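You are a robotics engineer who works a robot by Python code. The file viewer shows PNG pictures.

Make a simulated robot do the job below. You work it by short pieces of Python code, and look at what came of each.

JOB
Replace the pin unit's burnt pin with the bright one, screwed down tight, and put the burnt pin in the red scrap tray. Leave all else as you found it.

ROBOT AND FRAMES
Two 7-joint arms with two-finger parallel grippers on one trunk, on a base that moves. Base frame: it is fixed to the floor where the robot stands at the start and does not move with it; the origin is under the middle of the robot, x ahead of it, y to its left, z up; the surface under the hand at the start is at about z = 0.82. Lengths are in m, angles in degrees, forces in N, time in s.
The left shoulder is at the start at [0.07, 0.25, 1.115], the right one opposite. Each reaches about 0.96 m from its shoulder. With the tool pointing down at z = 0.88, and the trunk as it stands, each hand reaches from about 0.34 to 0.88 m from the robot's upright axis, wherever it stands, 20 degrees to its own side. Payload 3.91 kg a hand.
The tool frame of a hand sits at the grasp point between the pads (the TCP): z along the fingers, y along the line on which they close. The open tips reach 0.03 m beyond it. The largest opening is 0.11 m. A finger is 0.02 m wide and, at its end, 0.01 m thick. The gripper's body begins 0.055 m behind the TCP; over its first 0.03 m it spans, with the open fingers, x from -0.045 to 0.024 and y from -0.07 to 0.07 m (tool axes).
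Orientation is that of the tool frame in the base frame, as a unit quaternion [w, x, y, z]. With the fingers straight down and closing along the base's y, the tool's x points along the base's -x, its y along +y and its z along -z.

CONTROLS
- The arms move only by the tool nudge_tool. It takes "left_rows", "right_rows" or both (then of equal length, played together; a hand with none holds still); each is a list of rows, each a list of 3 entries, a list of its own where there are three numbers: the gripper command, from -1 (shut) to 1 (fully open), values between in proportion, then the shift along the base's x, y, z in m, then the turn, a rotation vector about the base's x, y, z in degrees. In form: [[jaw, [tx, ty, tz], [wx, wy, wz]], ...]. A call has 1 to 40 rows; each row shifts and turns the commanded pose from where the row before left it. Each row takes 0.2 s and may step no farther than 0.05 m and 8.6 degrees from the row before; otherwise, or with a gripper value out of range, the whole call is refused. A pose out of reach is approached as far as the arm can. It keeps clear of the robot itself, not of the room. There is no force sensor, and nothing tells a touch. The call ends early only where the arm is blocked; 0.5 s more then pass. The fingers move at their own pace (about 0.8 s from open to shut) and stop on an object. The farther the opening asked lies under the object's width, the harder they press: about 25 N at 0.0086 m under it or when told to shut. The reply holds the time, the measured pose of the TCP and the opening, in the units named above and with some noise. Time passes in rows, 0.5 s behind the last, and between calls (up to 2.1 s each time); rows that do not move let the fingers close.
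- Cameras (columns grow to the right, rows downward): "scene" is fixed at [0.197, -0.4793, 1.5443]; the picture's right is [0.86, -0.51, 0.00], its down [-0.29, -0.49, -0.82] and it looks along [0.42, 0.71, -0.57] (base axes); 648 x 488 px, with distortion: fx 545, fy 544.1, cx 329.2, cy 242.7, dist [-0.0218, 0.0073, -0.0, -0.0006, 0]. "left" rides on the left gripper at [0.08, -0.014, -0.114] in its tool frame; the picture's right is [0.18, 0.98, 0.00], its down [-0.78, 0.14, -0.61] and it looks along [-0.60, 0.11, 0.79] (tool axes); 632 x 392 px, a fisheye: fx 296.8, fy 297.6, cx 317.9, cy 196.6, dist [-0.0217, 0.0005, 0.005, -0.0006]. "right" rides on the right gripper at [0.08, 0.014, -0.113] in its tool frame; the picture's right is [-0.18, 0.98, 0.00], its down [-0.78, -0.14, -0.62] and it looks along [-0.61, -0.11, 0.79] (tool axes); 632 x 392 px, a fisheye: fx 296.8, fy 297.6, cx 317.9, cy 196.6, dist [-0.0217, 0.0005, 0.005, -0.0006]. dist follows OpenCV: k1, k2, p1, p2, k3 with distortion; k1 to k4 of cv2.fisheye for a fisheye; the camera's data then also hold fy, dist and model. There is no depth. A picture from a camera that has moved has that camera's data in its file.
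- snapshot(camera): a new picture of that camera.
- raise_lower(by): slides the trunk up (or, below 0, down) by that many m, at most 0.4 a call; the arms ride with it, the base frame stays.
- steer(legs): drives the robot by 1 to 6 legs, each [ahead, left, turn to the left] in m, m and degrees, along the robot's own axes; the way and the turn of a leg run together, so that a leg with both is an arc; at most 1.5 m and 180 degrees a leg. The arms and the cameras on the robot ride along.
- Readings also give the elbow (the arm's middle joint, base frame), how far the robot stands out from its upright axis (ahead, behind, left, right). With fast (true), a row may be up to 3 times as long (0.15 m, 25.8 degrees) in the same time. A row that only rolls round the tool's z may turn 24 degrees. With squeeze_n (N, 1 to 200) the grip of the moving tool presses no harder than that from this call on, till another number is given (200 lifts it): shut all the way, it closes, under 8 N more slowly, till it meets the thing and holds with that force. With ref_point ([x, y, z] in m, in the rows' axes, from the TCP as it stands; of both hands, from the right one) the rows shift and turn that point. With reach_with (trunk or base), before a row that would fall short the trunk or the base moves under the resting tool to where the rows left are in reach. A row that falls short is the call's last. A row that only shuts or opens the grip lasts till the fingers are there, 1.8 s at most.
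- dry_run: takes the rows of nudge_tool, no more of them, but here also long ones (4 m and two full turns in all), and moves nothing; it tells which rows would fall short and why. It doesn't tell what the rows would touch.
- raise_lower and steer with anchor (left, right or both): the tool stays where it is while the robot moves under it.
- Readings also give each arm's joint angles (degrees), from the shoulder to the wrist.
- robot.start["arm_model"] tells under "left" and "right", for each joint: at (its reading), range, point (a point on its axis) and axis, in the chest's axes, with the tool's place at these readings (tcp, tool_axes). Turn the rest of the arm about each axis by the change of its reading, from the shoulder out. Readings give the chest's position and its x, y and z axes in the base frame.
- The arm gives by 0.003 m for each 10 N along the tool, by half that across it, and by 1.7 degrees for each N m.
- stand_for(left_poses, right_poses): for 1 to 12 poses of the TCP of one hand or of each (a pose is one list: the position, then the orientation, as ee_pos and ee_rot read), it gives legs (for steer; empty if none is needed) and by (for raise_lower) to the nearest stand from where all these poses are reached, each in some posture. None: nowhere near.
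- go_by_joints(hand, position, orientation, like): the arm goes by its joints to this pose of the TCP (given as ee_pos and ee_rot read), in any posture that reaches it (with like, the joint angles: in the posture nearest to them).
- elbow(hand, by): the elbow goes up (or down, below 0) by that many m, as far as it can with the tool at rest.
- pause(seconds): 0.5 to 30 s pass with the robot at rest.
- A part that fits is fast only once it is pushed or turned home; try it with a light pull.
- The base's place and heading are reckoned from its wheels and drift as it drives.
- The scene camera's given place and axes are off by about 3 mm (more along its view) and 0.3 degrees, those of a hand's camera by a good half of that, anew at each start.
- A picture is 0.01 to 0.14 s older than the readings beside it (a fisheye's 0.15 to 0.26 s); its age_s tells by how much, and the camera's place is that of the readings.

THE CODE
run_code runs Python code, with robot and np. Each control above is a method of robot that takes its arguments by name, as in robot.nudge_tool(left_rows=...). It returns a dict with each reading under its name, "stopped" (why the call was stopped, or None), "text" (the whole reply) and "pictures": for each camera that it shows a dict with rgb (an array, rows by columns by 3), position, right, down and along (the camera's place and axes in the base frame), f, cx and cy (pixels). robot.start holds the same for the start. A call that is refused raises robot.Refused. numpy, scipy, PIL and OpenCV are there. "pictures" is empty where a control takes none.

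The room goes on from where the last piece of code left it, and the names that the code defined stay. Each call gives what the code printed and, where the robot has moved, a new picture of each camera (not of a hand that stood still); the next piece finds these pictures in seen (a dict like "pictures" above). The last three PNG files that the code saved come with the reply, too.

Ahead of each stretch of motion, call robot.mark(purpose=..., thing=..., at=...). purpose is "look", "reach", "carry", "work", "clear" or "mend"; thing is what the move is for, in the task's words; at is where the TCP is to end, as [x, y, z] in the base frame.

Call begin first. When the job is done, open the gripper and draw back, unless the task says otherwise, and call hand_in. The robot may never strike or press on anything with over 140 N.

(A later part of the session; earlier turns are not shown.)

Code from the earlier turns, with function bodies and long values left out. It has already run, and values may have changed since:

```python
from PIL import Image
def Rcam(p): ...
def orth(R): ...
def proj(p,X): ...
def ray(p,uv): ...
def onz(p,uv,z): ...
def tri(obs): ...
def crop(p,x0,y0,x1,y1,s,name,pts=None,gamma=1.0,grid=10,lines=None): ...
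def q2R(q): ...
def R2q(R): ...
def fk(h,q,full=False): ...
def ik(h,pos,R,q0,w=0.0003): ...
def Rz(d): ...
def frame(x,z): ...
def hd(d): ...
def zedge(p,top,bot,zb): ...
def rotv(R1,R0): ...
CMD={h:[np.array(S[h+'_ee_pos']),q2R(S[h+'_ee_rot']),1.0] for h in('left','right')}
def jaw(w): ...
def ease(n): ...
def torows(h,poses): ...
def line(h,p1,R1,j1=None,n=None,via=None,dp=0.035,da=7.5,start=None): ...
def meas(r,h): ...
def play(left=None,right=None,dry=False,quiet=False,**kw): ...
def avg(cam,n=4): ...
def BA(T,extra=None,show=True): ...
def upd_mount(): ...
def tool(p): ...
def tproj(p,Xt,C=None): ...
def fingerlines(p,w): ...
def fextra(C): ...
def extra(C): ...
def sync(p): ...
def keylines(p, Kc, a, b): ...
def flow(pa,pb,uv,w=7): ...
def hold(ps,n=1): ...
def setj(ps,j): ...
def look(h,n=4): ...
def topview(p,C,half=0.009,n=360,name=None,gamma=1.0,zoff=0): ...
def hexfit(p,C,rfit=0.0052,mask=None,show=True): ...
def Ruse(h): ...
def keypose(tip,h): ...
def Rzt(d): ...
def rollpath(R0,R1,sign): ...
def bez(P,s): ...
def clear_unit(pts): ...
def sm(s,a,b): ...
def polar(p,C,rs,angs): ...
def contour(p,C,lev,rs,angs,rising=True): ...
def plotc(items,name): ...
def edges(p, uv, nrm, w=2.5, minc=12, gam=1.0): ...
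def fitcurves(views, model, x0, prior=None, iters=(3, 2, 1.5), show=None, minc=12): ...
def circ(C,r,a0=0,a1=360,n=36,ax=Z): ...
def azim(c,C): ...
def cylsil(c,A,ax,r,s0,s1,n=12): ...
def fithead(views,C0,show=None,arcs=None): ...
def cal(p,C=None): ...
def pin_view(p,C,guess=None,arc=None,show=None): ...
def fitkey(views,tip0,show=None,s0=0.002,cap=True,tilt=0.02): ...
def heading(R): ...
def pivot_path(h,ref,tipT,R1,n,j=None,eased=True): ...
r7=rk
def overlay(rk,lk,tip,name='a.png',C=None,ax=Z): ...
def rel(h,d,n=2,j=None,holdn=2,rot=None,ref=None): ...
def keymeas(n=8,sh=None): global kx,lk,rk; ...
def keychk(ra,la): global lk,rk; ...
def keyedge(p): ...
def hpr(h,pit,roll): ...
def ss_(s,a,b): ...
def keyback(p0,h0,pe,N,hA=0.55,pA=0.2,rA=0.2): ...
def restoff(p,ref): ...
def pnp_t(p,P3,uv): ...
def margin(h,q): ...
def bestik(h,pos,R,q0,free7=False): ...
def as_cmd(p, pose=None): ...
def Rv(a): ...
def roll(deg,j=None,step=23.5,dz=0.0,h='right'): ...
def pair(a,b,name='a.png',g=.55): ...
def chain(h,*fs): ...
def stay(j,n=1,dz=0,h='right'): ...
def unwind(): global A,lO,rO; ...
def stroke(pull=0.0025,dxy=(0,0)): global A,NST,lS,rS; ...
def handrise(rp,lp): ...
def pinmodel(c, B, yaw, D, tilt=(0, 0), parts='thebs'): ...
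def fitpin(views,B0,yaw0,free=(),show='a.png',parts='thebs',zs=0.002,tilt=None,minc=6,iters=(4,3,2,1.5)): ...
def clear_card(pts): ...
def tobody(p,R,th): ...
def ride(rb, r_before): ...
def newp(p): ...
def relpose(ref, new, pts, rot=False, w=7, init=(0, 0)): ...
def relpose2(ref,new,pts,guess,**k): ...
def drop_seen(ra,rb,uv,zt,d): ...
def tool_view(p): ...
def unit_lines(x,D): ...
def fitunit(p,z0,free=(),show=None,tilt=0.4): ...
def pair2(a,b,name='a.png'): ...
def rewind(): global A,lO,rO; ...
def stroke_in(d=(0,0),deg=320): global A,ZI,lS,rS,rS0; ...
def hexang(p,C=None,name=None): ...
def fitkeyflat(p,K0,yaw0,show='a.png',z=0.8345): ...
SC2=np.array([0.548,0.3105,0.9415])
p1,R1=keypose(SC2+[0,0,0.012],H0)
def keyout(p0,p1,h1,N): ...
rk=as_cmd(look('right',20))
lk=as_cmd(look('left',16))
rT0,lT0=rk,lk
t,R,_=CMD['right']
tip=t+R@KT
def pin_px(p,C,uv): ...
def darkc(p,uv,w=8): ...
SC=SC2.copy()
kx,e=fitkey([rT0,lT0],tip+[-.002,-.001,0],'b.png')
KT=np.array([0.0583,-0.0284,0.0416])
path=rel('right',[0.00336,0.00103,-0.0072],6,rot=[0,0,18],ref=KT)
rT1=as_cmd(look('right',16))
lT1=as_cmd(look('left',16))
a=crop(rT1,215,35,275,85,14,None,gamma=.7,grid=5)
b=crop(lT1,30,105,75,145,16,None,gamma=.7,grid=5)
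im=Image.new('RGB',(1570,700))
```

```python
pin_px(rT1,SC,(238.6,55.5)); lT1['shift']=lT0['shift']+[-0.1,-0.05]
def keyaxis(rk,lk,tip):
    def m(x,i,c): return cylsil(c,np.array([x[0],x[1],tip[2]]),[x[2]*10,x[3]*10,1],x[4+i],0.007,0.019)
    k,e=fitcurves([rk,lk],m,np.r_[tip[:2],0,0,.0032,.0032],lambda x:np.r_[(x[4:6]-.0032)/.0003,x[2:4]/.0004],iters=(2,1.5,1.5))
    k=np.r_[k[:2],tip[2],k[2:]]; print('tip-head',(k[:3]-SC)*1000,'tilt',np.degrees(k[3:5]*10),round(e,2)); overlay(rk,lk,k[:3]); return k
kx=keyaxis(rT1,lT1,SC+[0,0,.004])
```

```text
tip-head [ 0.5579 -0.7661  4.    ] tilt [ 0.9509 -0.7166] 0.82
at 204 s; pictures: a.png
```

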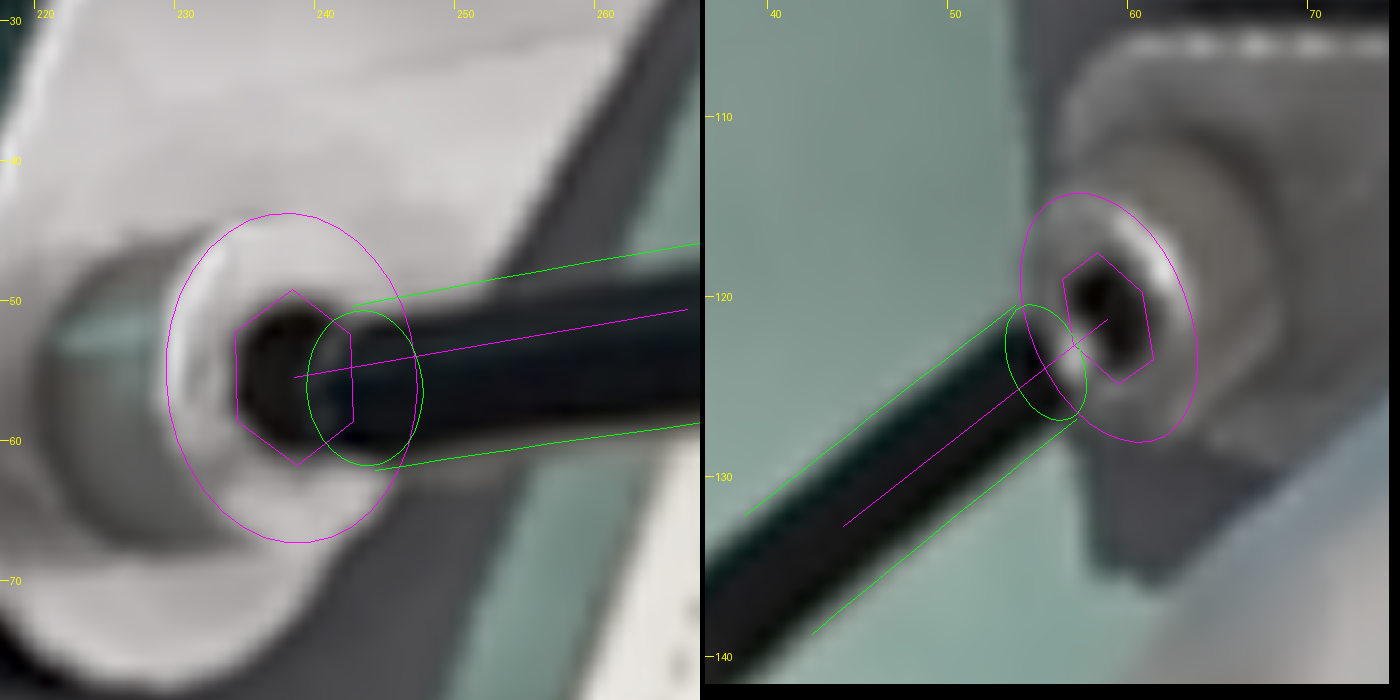

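```python
p0,R0,_=CMD['right']; dxy=np.array([-0.00075,0.00085,0])
r=play(right=hold([(p0+dxy-[0,0,.001],R0,-1),(p0+dxy-[0,0,.003],R0,-1)],2))
rT2=as_cmd(look('right',12)); lT2=as_cmd(look('left',12)); lT2['shift']=lT1['shift']
f=np.array(flow(rT1,rT2,(226,60),8))-(226,60); print('head moved',f)
pin_px(rT2,SC,np.array([238.6,55.5])+f*1.04); overlay(rT2,lT2,SC+[0,0,.001])
```

```text
right t 204.9 pos [0.5907 0.2654 0.988 ] err mm [-1.6 -1.6 -0.6] deg [-0.18 -0.04 -0.15] w 0.0051 q [69.6, 17.7, -70.6, 104.2, -128.2, 50.2, -65.9]
head moved [3.4965 2.1186]
at 205 s; pictures: scene, right, a.png
```

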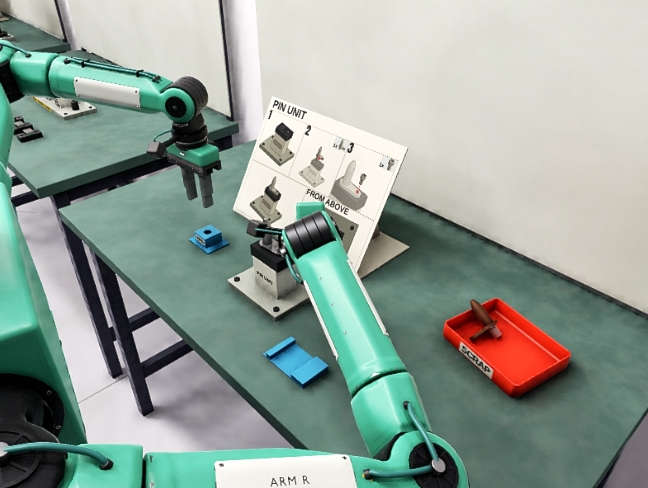

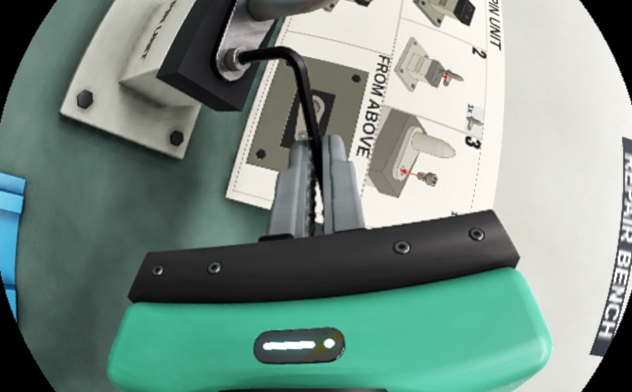

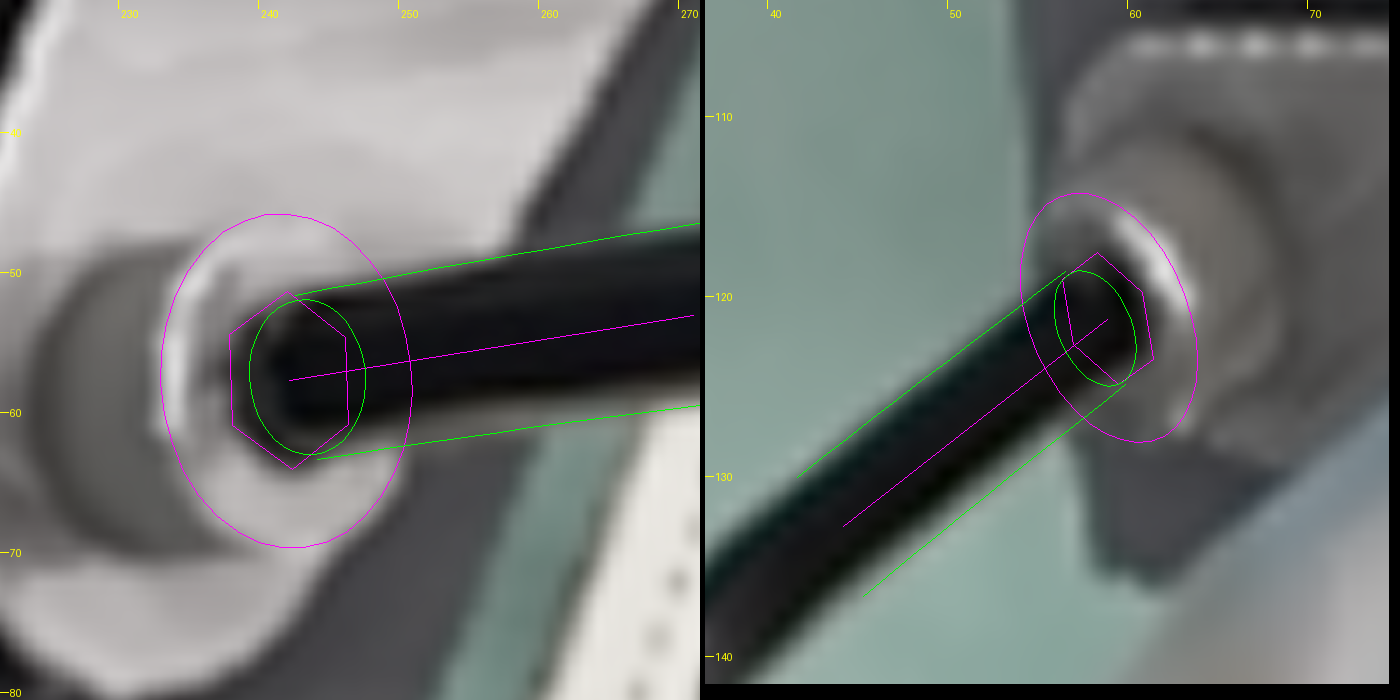

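```python
p0,R0,_=CMD['right']; dxy=np.array([0.0003,-0.0001,0])
r=play(right=hold([(p0+dxy-[0,0,.001],R0,-1),(p0+dxy-[0,0,.003],R0,-1)],2))
def chk(ra,la,name='a.png'):
    global rk,lk
    rk=as_cmd(look('right',8)); lk=as_cmd(look('left',8))
    print('head in R',np.round(np.array(flow(ra,rk,(230,60),7))-(230,60),2),'(1.32,-0.23 per mm down); key edges',keyedge(rk))
    a=crop(rk,215,25,325,105,8,None,gamma=.6); b=crop(lk,10,95,90,159,10,None,gamma=.6)
    im=Image.new('RGB',(1690,640)); im.paste(a,(0,0)); im.paste(b,(885,0)); im.save(name)
print(keyedge(rT2)); chk(rT2,lT2); rT3,lT3=rk,lk
```

```text
right t 205.8 pos [0.5915 0.2655 0.9864] err mm [-1.1 -1.4  0.8] deg [ 0.02  0.12 -0.04] w 0.0051 q [69.4, 17.8, -70.6, 104.2, -128.3, 49.9, -65.9]
[-1.2   0.03 -1.12  0.93 -1.39  0.02 -1.61]
head in R [ 2.22 -1.22] (1.32,-0.23 per mm down); key edges [-1.22  0.12 -1.37  0.96 -1.14  0.41 -1.08]
at 206 s; pictures: scene, a.png
```

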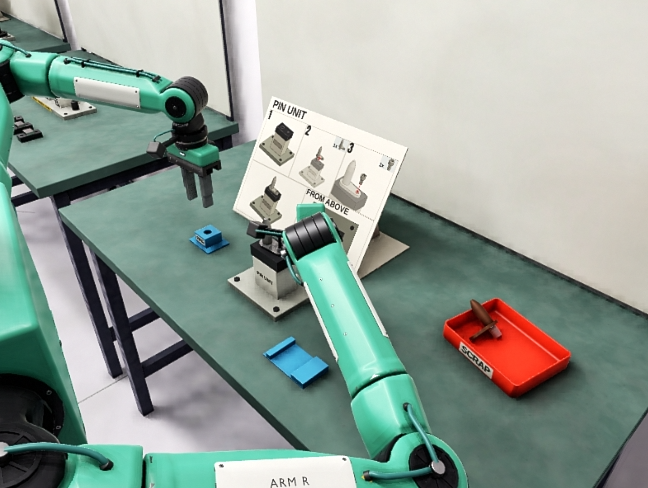

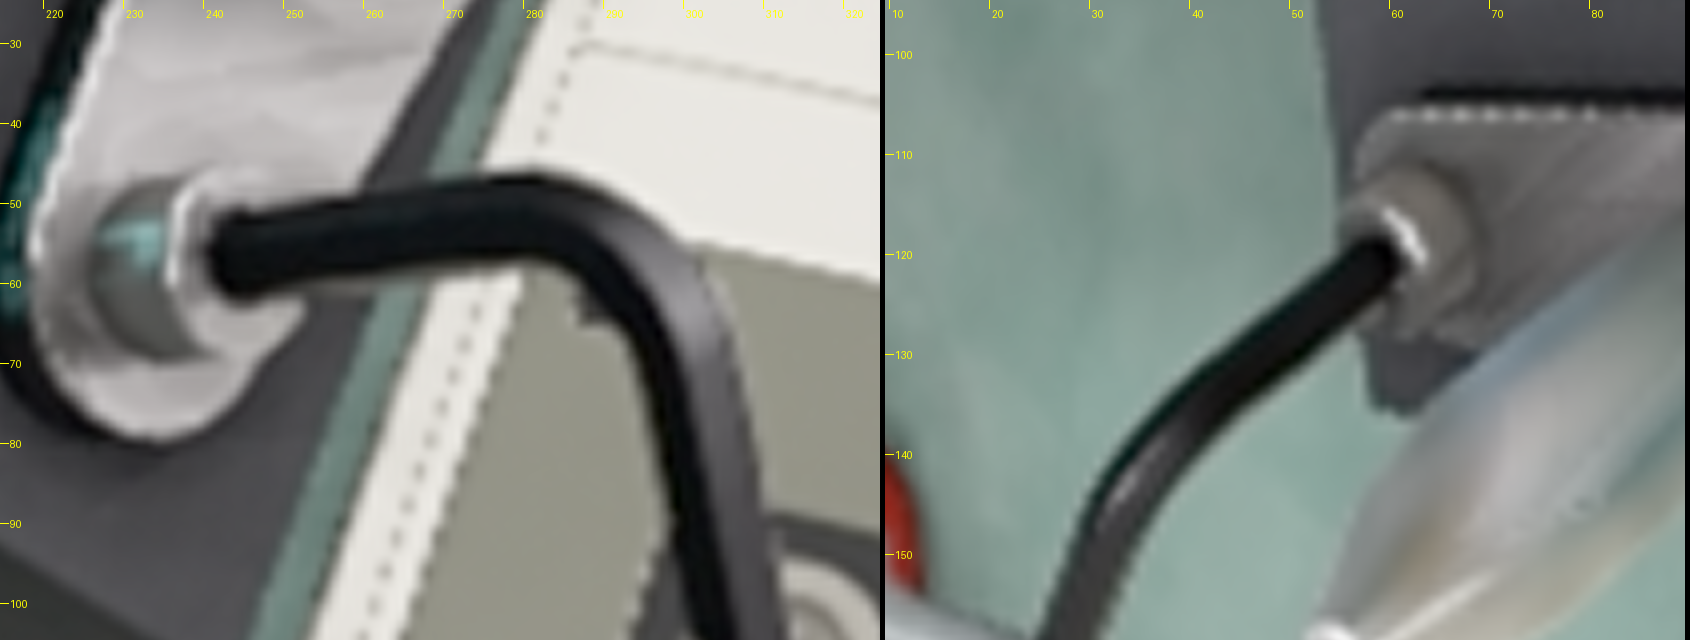

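```python
robot.mark(purpose='work',thing='screw, with the hex key',at=[float(a) for a in CMD['right'][0]])
r=play(right=rel('right',[0,0,-0.0003],3,rot=[0,0,5],ref=KT)); chk(rT2,lT2); rT4,lT4=rk,lk
```

```text
right t 206.9 pos [0.5948 0.2676 0.9848] err mm [-1.7 -3.1 -0.5] deg [0.4  0.09 0.27] w 0.0051 q [70.4, 18.1, -71.3, 101.3, -119.8, 45.9, -75.0]
head in R [ 3.01 -1.9 ] (1.32,-0.23 per mm down); key edges [-1.24 -1.5  -1.86  2.24 -0.79  1.05 -0.76]
at 207 s; pictures: scene, right, a.png
```

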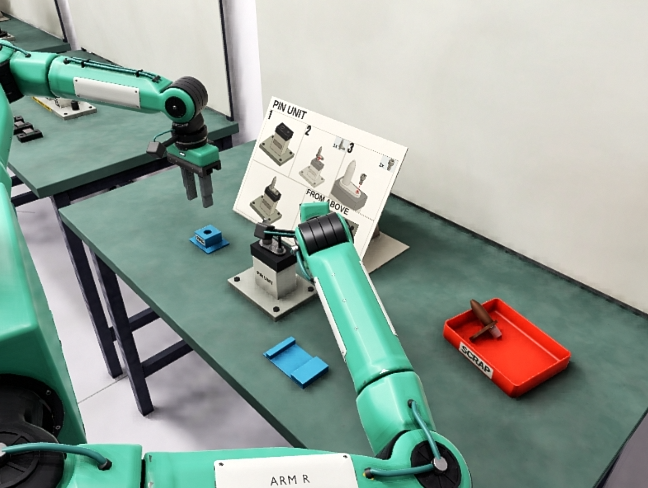

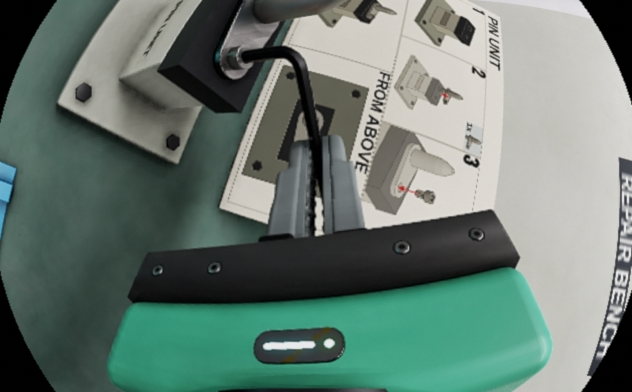

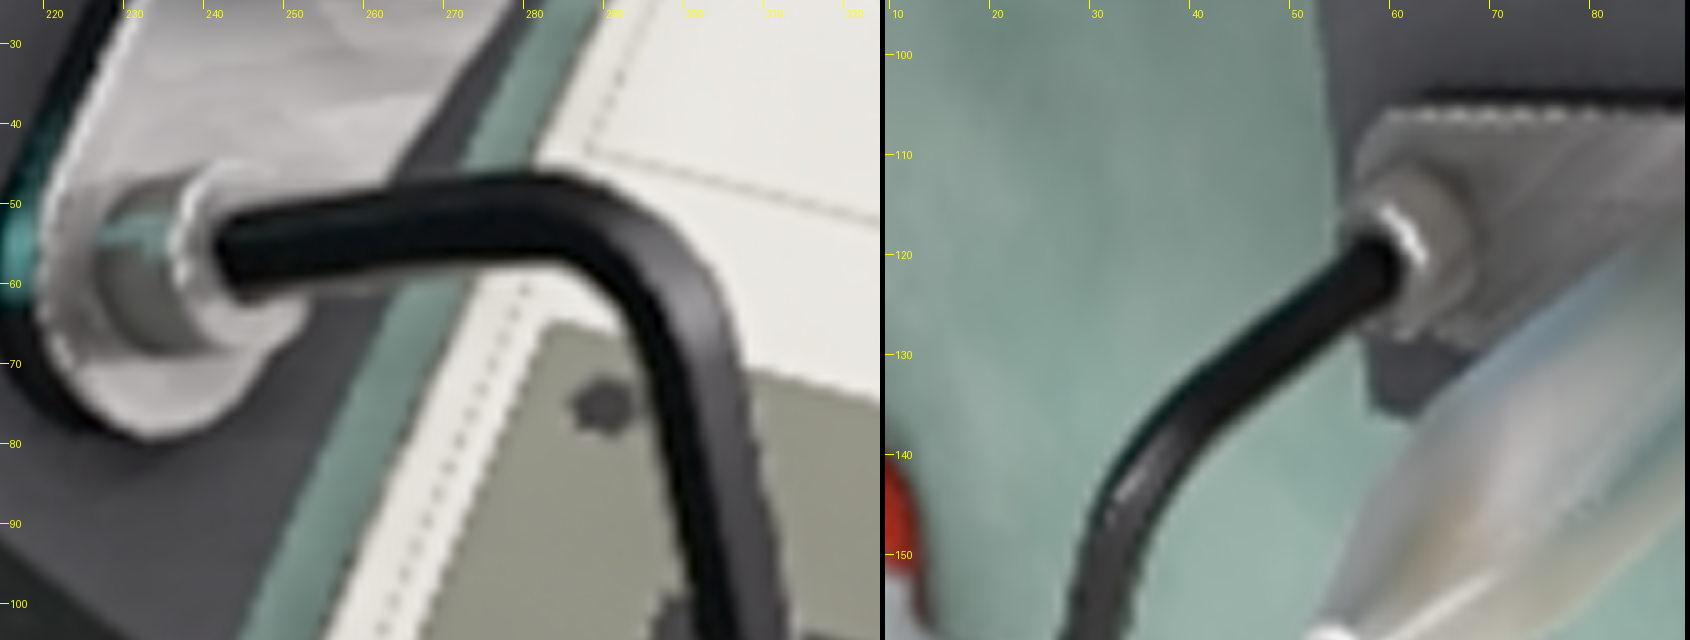

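```python
r=play(right=rel('right',[0,0,0],3,rot=[0,0,5],ref=KT)); chk(rT2,lT2); rT5,lT5=rk,lk
```

```text
right t 208.0 pos [0.599  0.2725 0.9855] err mm [-1.  -2.4  0.2] deg [0.28 0.03 0.32] w 0.0051 q [71.4, 17.8, -71.8, 98.4, -111.2, 44.0, -84.6]
head in R [ 2.71 -2.39] (1.32,-0.23 per mm down); key edges [-1.34 -0.16 -1.8   2.17 -0.46  0.96 -0.71]
at 208 s; pictures: scene, right, a.png
```

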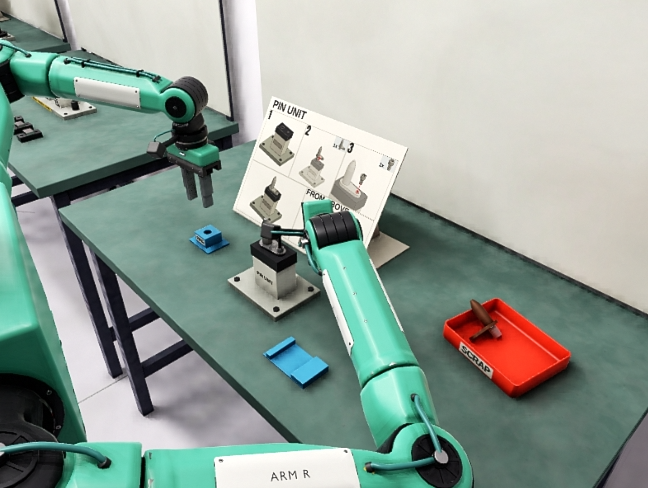

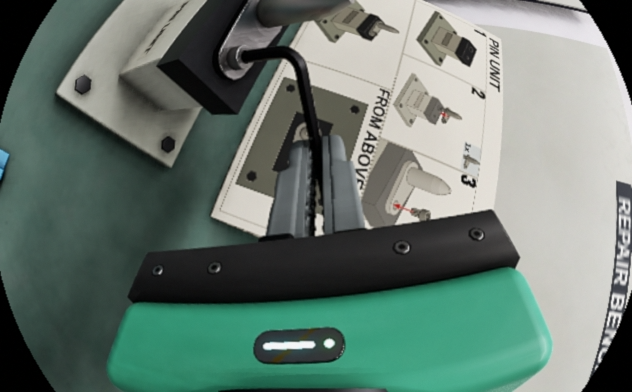

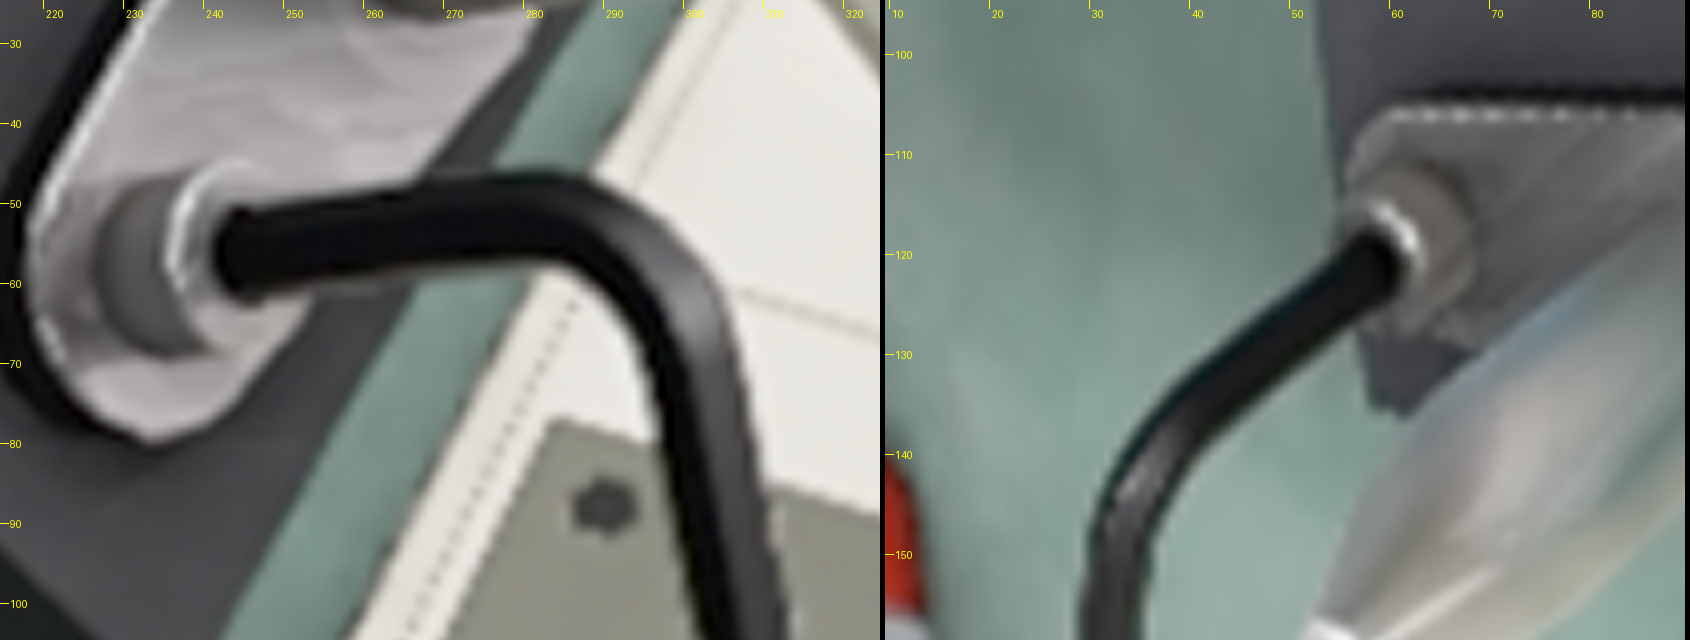

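```python
r=play(right=rel('right',[0,0,0],3,rot=[0,0,6],ref=KT)); chk(rT2,lT2); rT6,lT6=rk,lk
```

```text
right t 209.1 pos [0.6015 0.277  0.9856] err mm [-2.2 -3.2  0.3] deg [ 0.2   0.09 -0.2 ] w 0.0051 q [71.9, 16.9, -71.4, 94.7, -101.0, 44.0, -96.4]
head in R [ 3.37 -3.31] (1.32,-0.23 per mm down); key edges [-1.51  2.1  -1.83  2.15 -0.81  0.89 -0.72]
at 209 s; pictures: scene, right, a.png
```

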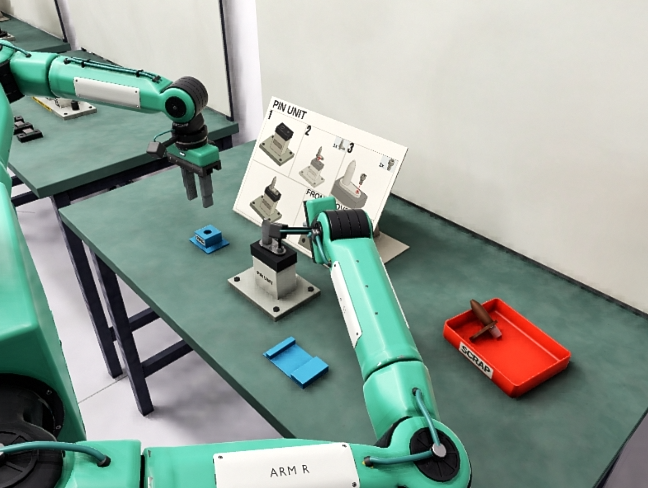

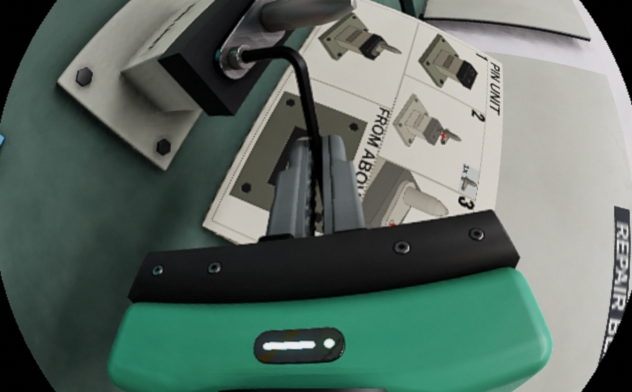

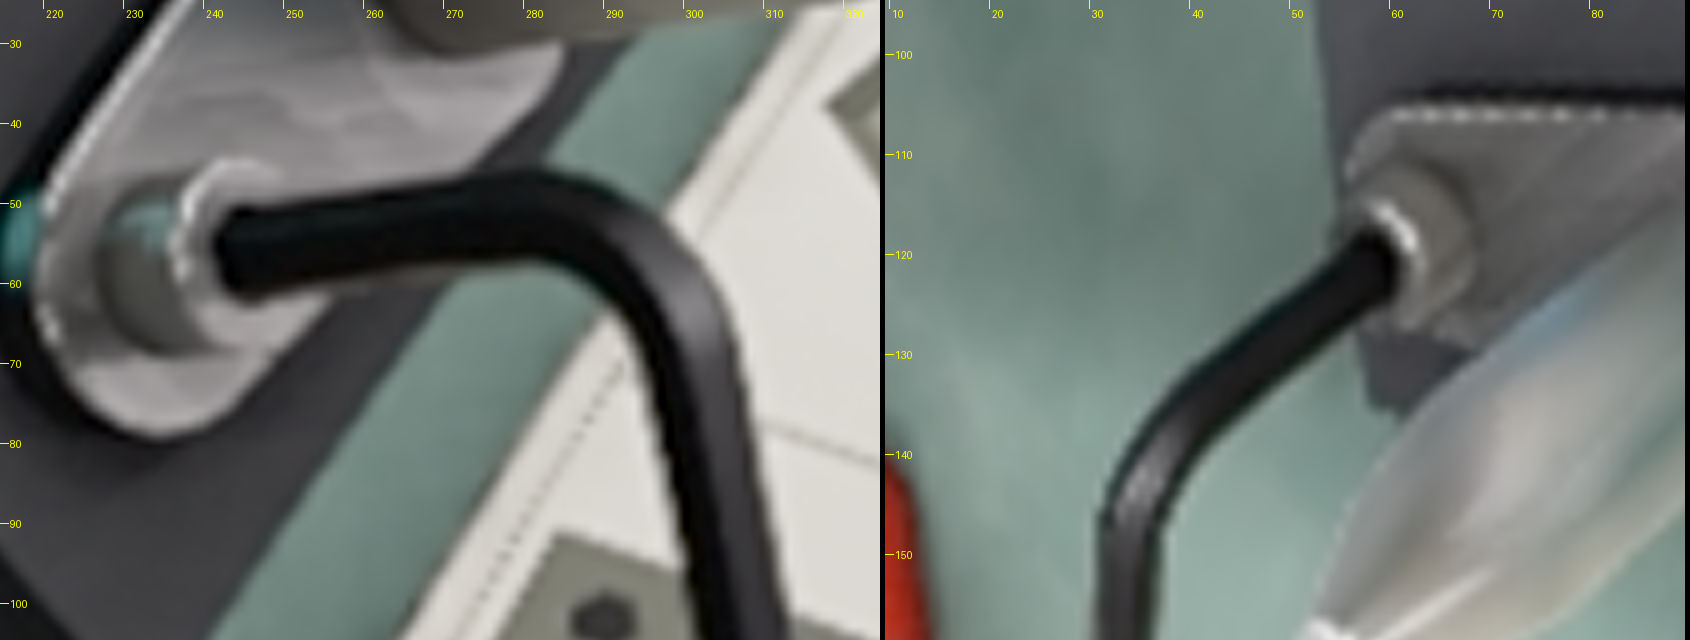

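```python
print(CMD['right'][0], CMD['right'][2])
print(CMD['right'][1])
from PIL import Image
r=robot.snapshot(camera='right'); l=robot.snapshot(camera='left')
print(r.keys())
Image.fromarray(r['pictures']['right']['rgb']).resize((1264,784),Image.LANCZOS).save('r.png')
Image.fromarray(l['pictures']['left']['rgb']).resize((1264,784),Image.LANCZOS).save('l.png')
print(r['text'])
```

```text
[0.6037 0.2802 0.9853] -1
[[-0.9816  0.0954  0.1652]
 [ 0.1908  0.4908  0.8501]
 [-0.      0.866  -0.5   ]]
dict_keys(['stopped', 'text', 'taken', 'pictures'])
taken
at 209 s; pictures: r.png, l.png
```

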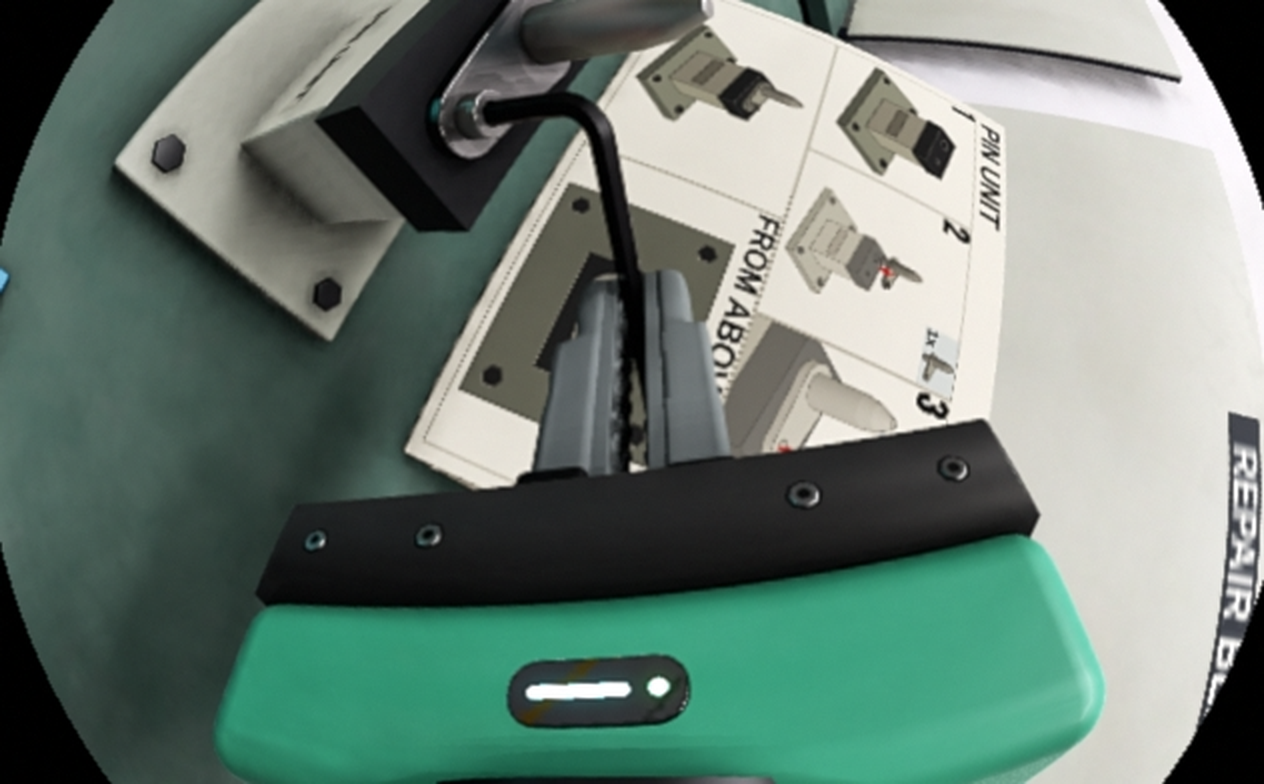

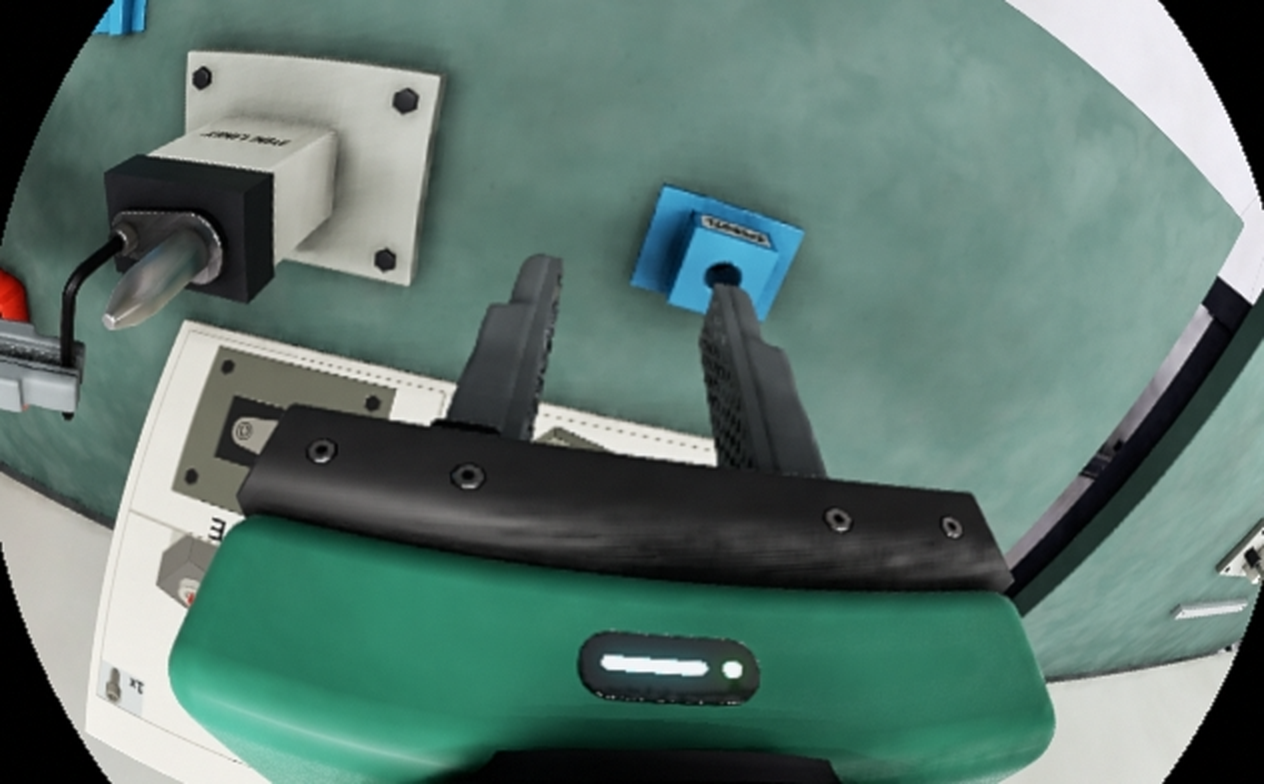

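```python
rn=look('right',8); ln=look('left',8)
from PIL import ImageDraw
def tile(items,box,s,name,cols=3,gamma=0.6):
    x0,y0,x1,y1=box; W=int((x1-x0)*s); H=int((y1-y0)*s)
    rows=(len(items)+cols-1)//cols
    im=Image.new('RGB',(W*cols,H*rows))
    for i,(n,p) in enumerate(items):
        a=np.asarray(p['rgb'],float)
        a=255*(np.clip(a,0,255)/255)**gamma
        t=Image.fromarray(a.astype(np.uint8)).crop((x0,y0,x1,y1)).resize((W,H),Image.BICUBIC)
        d=ImageDraw.Draw(t); d.text((4,4),n,fill=(255,255,0))
        for x in range((x0//10+1)*10,x1,10):
            d.line([((x+0.5-x0)*s,0),((x+0.5-x0)*s,8)],fill=(255,255,0)); d.text(((x+0.5-x0)*s,10),str(x),fill=(255,255,0))
        im.paste(t,((i%cols)*W,(i//cols)*H))
    im.save(name)
tile([(n,globals()[n]) for n in ['r9','r10','r11','r12','r13','r14','rT2','rT4','rn']],(220,30,290,80),8,'a.png')
tile([(n,globals()[n]) for n in ['lT0','lT1','lT3','lT4','lT5','ln']],(35,100,85,145),11,'b.png')
```

```text
at 209 s; pictures: a.png, b.png
```

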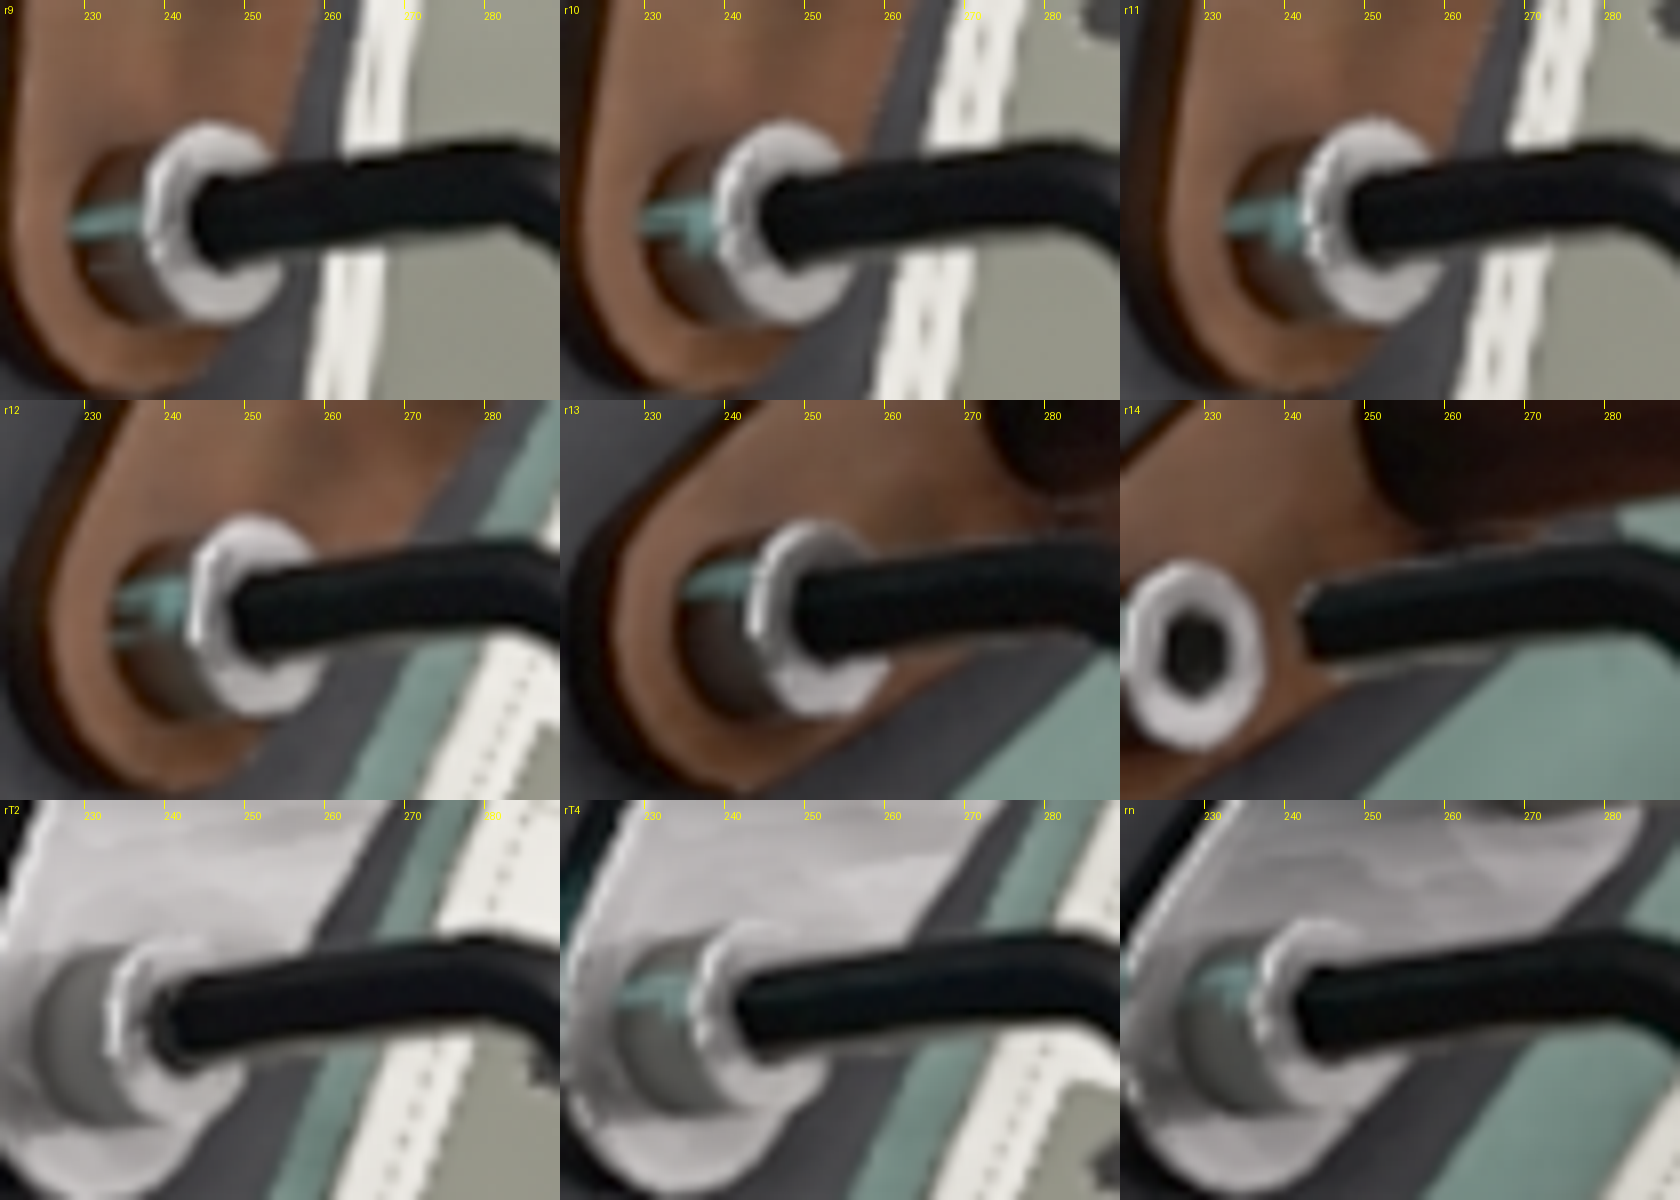

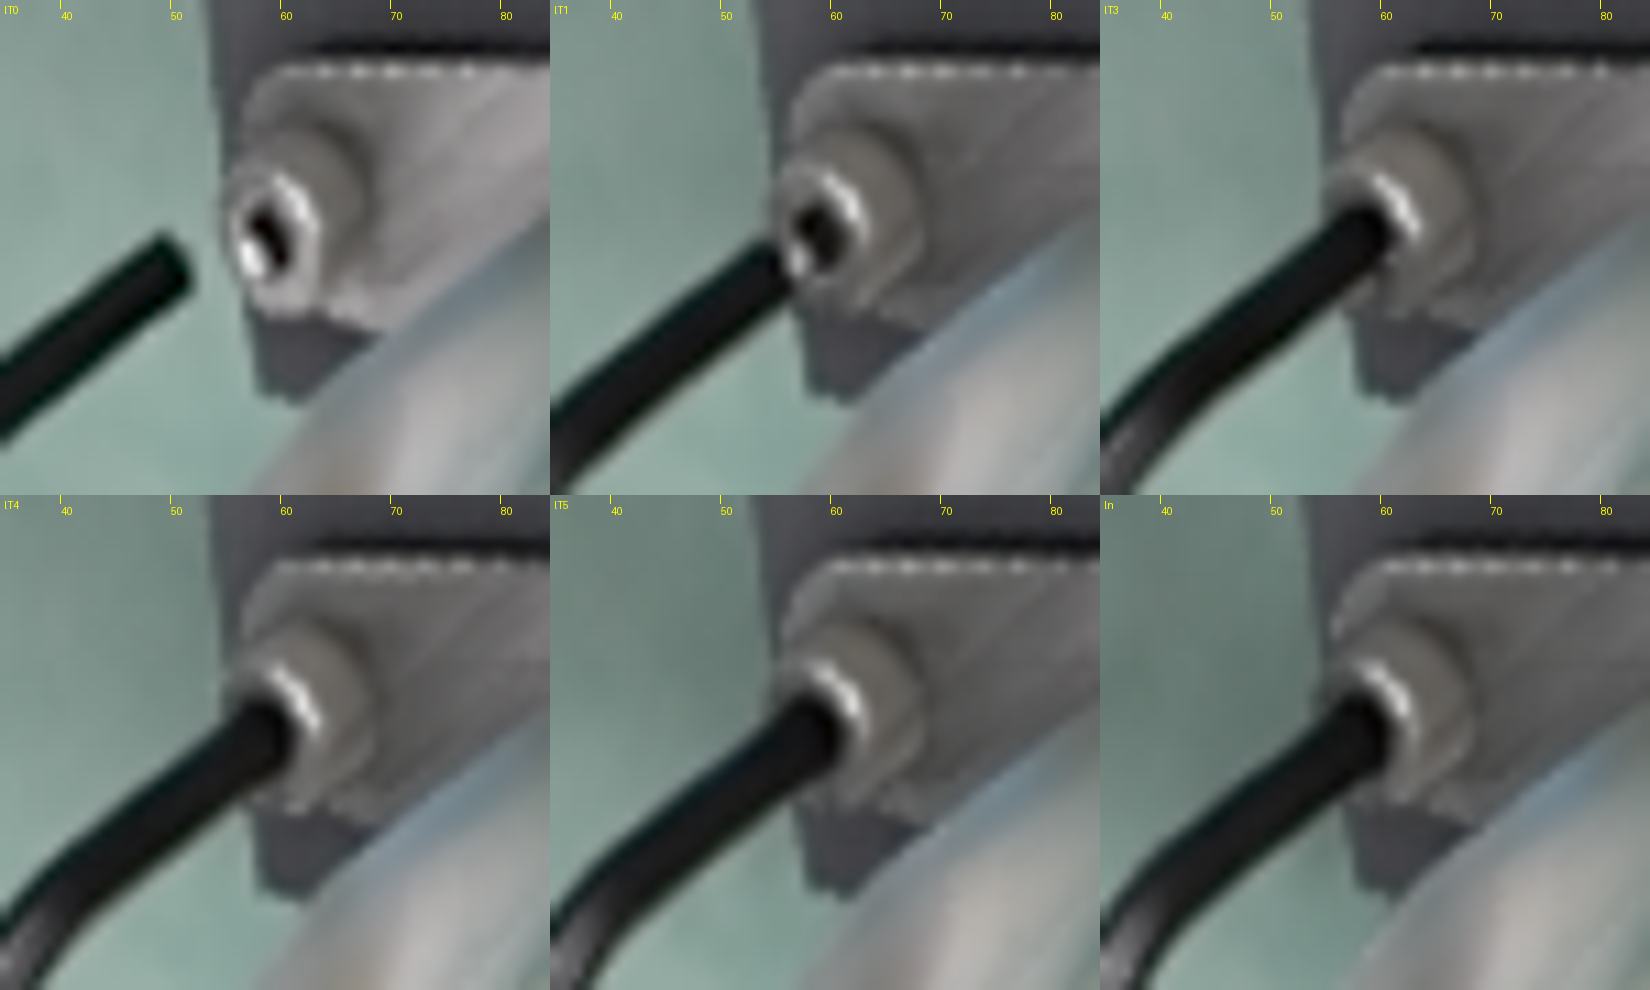

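```python
for n in ['r8','r9','r10','r11','r12','r13','r14','rT0','rT2','rT3','rT4','rT5','rT6','rn']:
    print(n, np.round(keyedge(globals()[n]),2))
from scipy.ndimage import map_coordinates
def gray(p): return np.asarray(p['rgb'],float).mean(2)
def samp(g,P): 
    P=np.asarray(P,float); return map_coordinates(g,[P[...,1],P[...,0]],order=3,mode='nearest')
def darkband(g,c,nrm,half=9):
    t=np.linspace(-half,half,181); v=samp(g,np.array(c)+t[:,None]*np.array(nrm))
    dv=np.gradient(v,t)
    i0=np.argmin(np.where(t<0,dv,0)); i1=np.argmax(np.where(t>0,dv,0))
    def cen(i,s):
        sl=slice(max(0,i-12),i+13); w=np.clip(s*dv[sl],0,None)**2; return (t[sl]*w).sum()/w.sum()
    return cen(i0,-1),cen(i1,1)
for n in ['r9','r10','r11','rT2','rT3','rT4','rT5','rn']:
    g=gray(globals()[n]); out=[]
    for x in [250,254,258,262,266,270]:
        yc=57.3-(x-247)*0.16
        a,b=darkband(g,(x,yc),(0,1),8.5); out.append((round(yc+a,1),round(yc+b,1)))
    print(n,out)
# left view: key midline
d=np.array([0.79,-0.61]); d/=np.linalg.norm(d); nr=np.array([-d[1],d[0]])
for n in ['lT0','lT1','lT3','lT4','lT5','ln']:
    g=gray(globals()[n]); out=[]
    for s in [-22,-19,-16,-13,-10,-7,-4]:
        c=np.array([58.5,121.5])+s*d
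        a,b=darkband(g,c,nr,7); out.append(round((a+b)/2,2))
    print(n,out)
tile([(n,globals()[n]) for n in ['r10','rT2','rT3','rT4','rT5','rn']],(220,38,265,78),12,'a.png',gamma=1.0)
```

```text
r8 [-0.15  1.03 -0.82 -0.4  -1.37  0.62 -0.92]
r9 [-0.23  0.97 -1.24  2.29 -0.79  1.18 -3.28]
r10 [-0.13  1.11 -0.76  2.65 -1.38  0.43 -0.73]
r11 [-0.11  1.17 -0.79  2.47 -1.3   0.37 -0.9 ]
r12 [-0.33 -0.71 -1.3   2.07 -0.29  0.85 -0.78]
r13 [-0.09 -0.35 -1.36  2.49 -0.62  0.94 -0.54]
r14 [ 0.66  1.05 -0.65  0.42 -1.1   0.38 -0.57]
rT0 [-1.19 -0.11 -0.24  1.07 -1.64  0.01 -1.56]
rT2 [-1.2   0.03 -1.12  0.93 -1.39  0.02 -1.61]
rT3 [-1.22  0.12 -1.37  0.96 -1.14  0.41 -1.08]
rT4 [-1.24 -1.5  -1.86  2.24 -0.79  1.05 -0.76]
rT5 [-1.34 -0.16 -1.8   2.17 -0.46  0.96 -0.71]
rT6 [-1.51  2.1  -1.83  2.15 -0.81  0.89 -0.72]
rn [-1.51  2.1  -1.81  2.15 -0.82  0.89 -0.72]
r9 [(np.float64(50.6), np.float64(63.2)), (np.float64(49.9), np.float64(62.4)), (np.float64(49.5), np.float64(60.7)), (np.float64(48.9), np.float64(61.2)), (np.float64(48.0), np.float64(61.0)), (np.float64(47.7), np.float64(60.6))]
r10 [(np.float64(50.8), np.float64(63.8)), (np.float64(50.2), np.float64(62.6)), (np.float64(49.5), np.float64(60.5)), (np.float64(49.3), np.float64(61.1)), (np.float64(48.3), np.float64(61.0)), (np.float64(47.8), np.float64(60.6))]
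r11 [(np.float64(50.9), np.float64(63.1)), (np.float64(49.9), np.float64(63.3)), (np.float64(49.8), np.float64(62.3)), (np.float64(49.2), np.float64(60.2)), (np.float64(48.7), np.float64(61.1)), (np.float64(47.9), np.float64(60.7))]
rT2 [(np.float64(50.0), np.float64(61.5)), (np.float64(49.0), np.float64(59.9)), (np.float64(48.0), np.float64(59.5)), (np.float64(48.6), np.float64(59.6)), (np.float64(47.7), np.float64(59.3)), (np.float64(46.8), np.float64(59.6))]
rT3 [(np.float64(49.8), np.float64(62.1)), (np.float64(48.9), np.float64(59.5)), (np.float64(48.6), np.float64(59.4)), (np.float64(48.5), np.float64(59.3)), (np.float64(47.8), np.float64(59.4)), (np.float64(46.8), np.float64(59.6))]
rT4 [(np.float64(49.3), np.float64(62.0)), (np.float64(48.8), np.float64(59.7)), (np.float64(48.0), np.float64(59.3)), (np.float64(47.5), np.float64(58.5)), (np.float64(47.2), np.float64(59.8)), (np.float64(46.8), np.float64(57.9))]
rT5 [(np.float64(49.3), np.float64(62.1)), (np.float64(48.8), np.float64(59.7)), (np.float64(48.2), np.float64(59.5)), (np.float64(47.6), np.float64(58.8)), (np.float64(46.7), np.float64(58.0)), (np.float64(46.8), np.float64(59.4))]
rn [(np.float64(49.4), np.float64(62.1)), (np.float64(48.8), np.float64(61.2)), (np.float64(48.2), np.float64(59.5)), (np.float64(47.6), np.float64(58.8)), (np.float64(47.0), np.float64(58.0)), (np.float64(46.5), np.float64(61.4))]
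lT0 [np.float64(-3.19), np.float64(-3.22), np.float64(-3.26), np.float64(-3.37), np.float64(-3.31), np.float64(-3.47), np.float64(0.78)]
lT1 [np.float64(0.18), np.float64(0.07), np.float64(0.08), np.float64(-0.05), np.float64(-0.03), np.float64(-0.01), np.float64(-0.44)]
lT3 [np.float64(0.36), np.float64(0.05), np.float64(0.17), np.float64(0.09), np.float64(0.04), np.float64(-0.06), np.float64(-0.38)]
lT4 [np.float64(0.48), np.float64(0.32), np.float64(0.27), np.float64(0.24), np.float64(0.19), np.float64(0.12), np.float64(0.0)]
lT5 [np.float64(0.32), np.float64(0.14), np.float64(-0.02), np.float64(-0.11), np.float64(-0.14), np.float64(-0.17), np.float64(-0.32)]
ln [np.float64(0.31), np.float64(0.12), np.float64(-0.01), np.float64(-0.11), np.float64(-0.16), np.float64(-0.14), np.float64(-0.32)]
at 209 s; pictures: a.png
```

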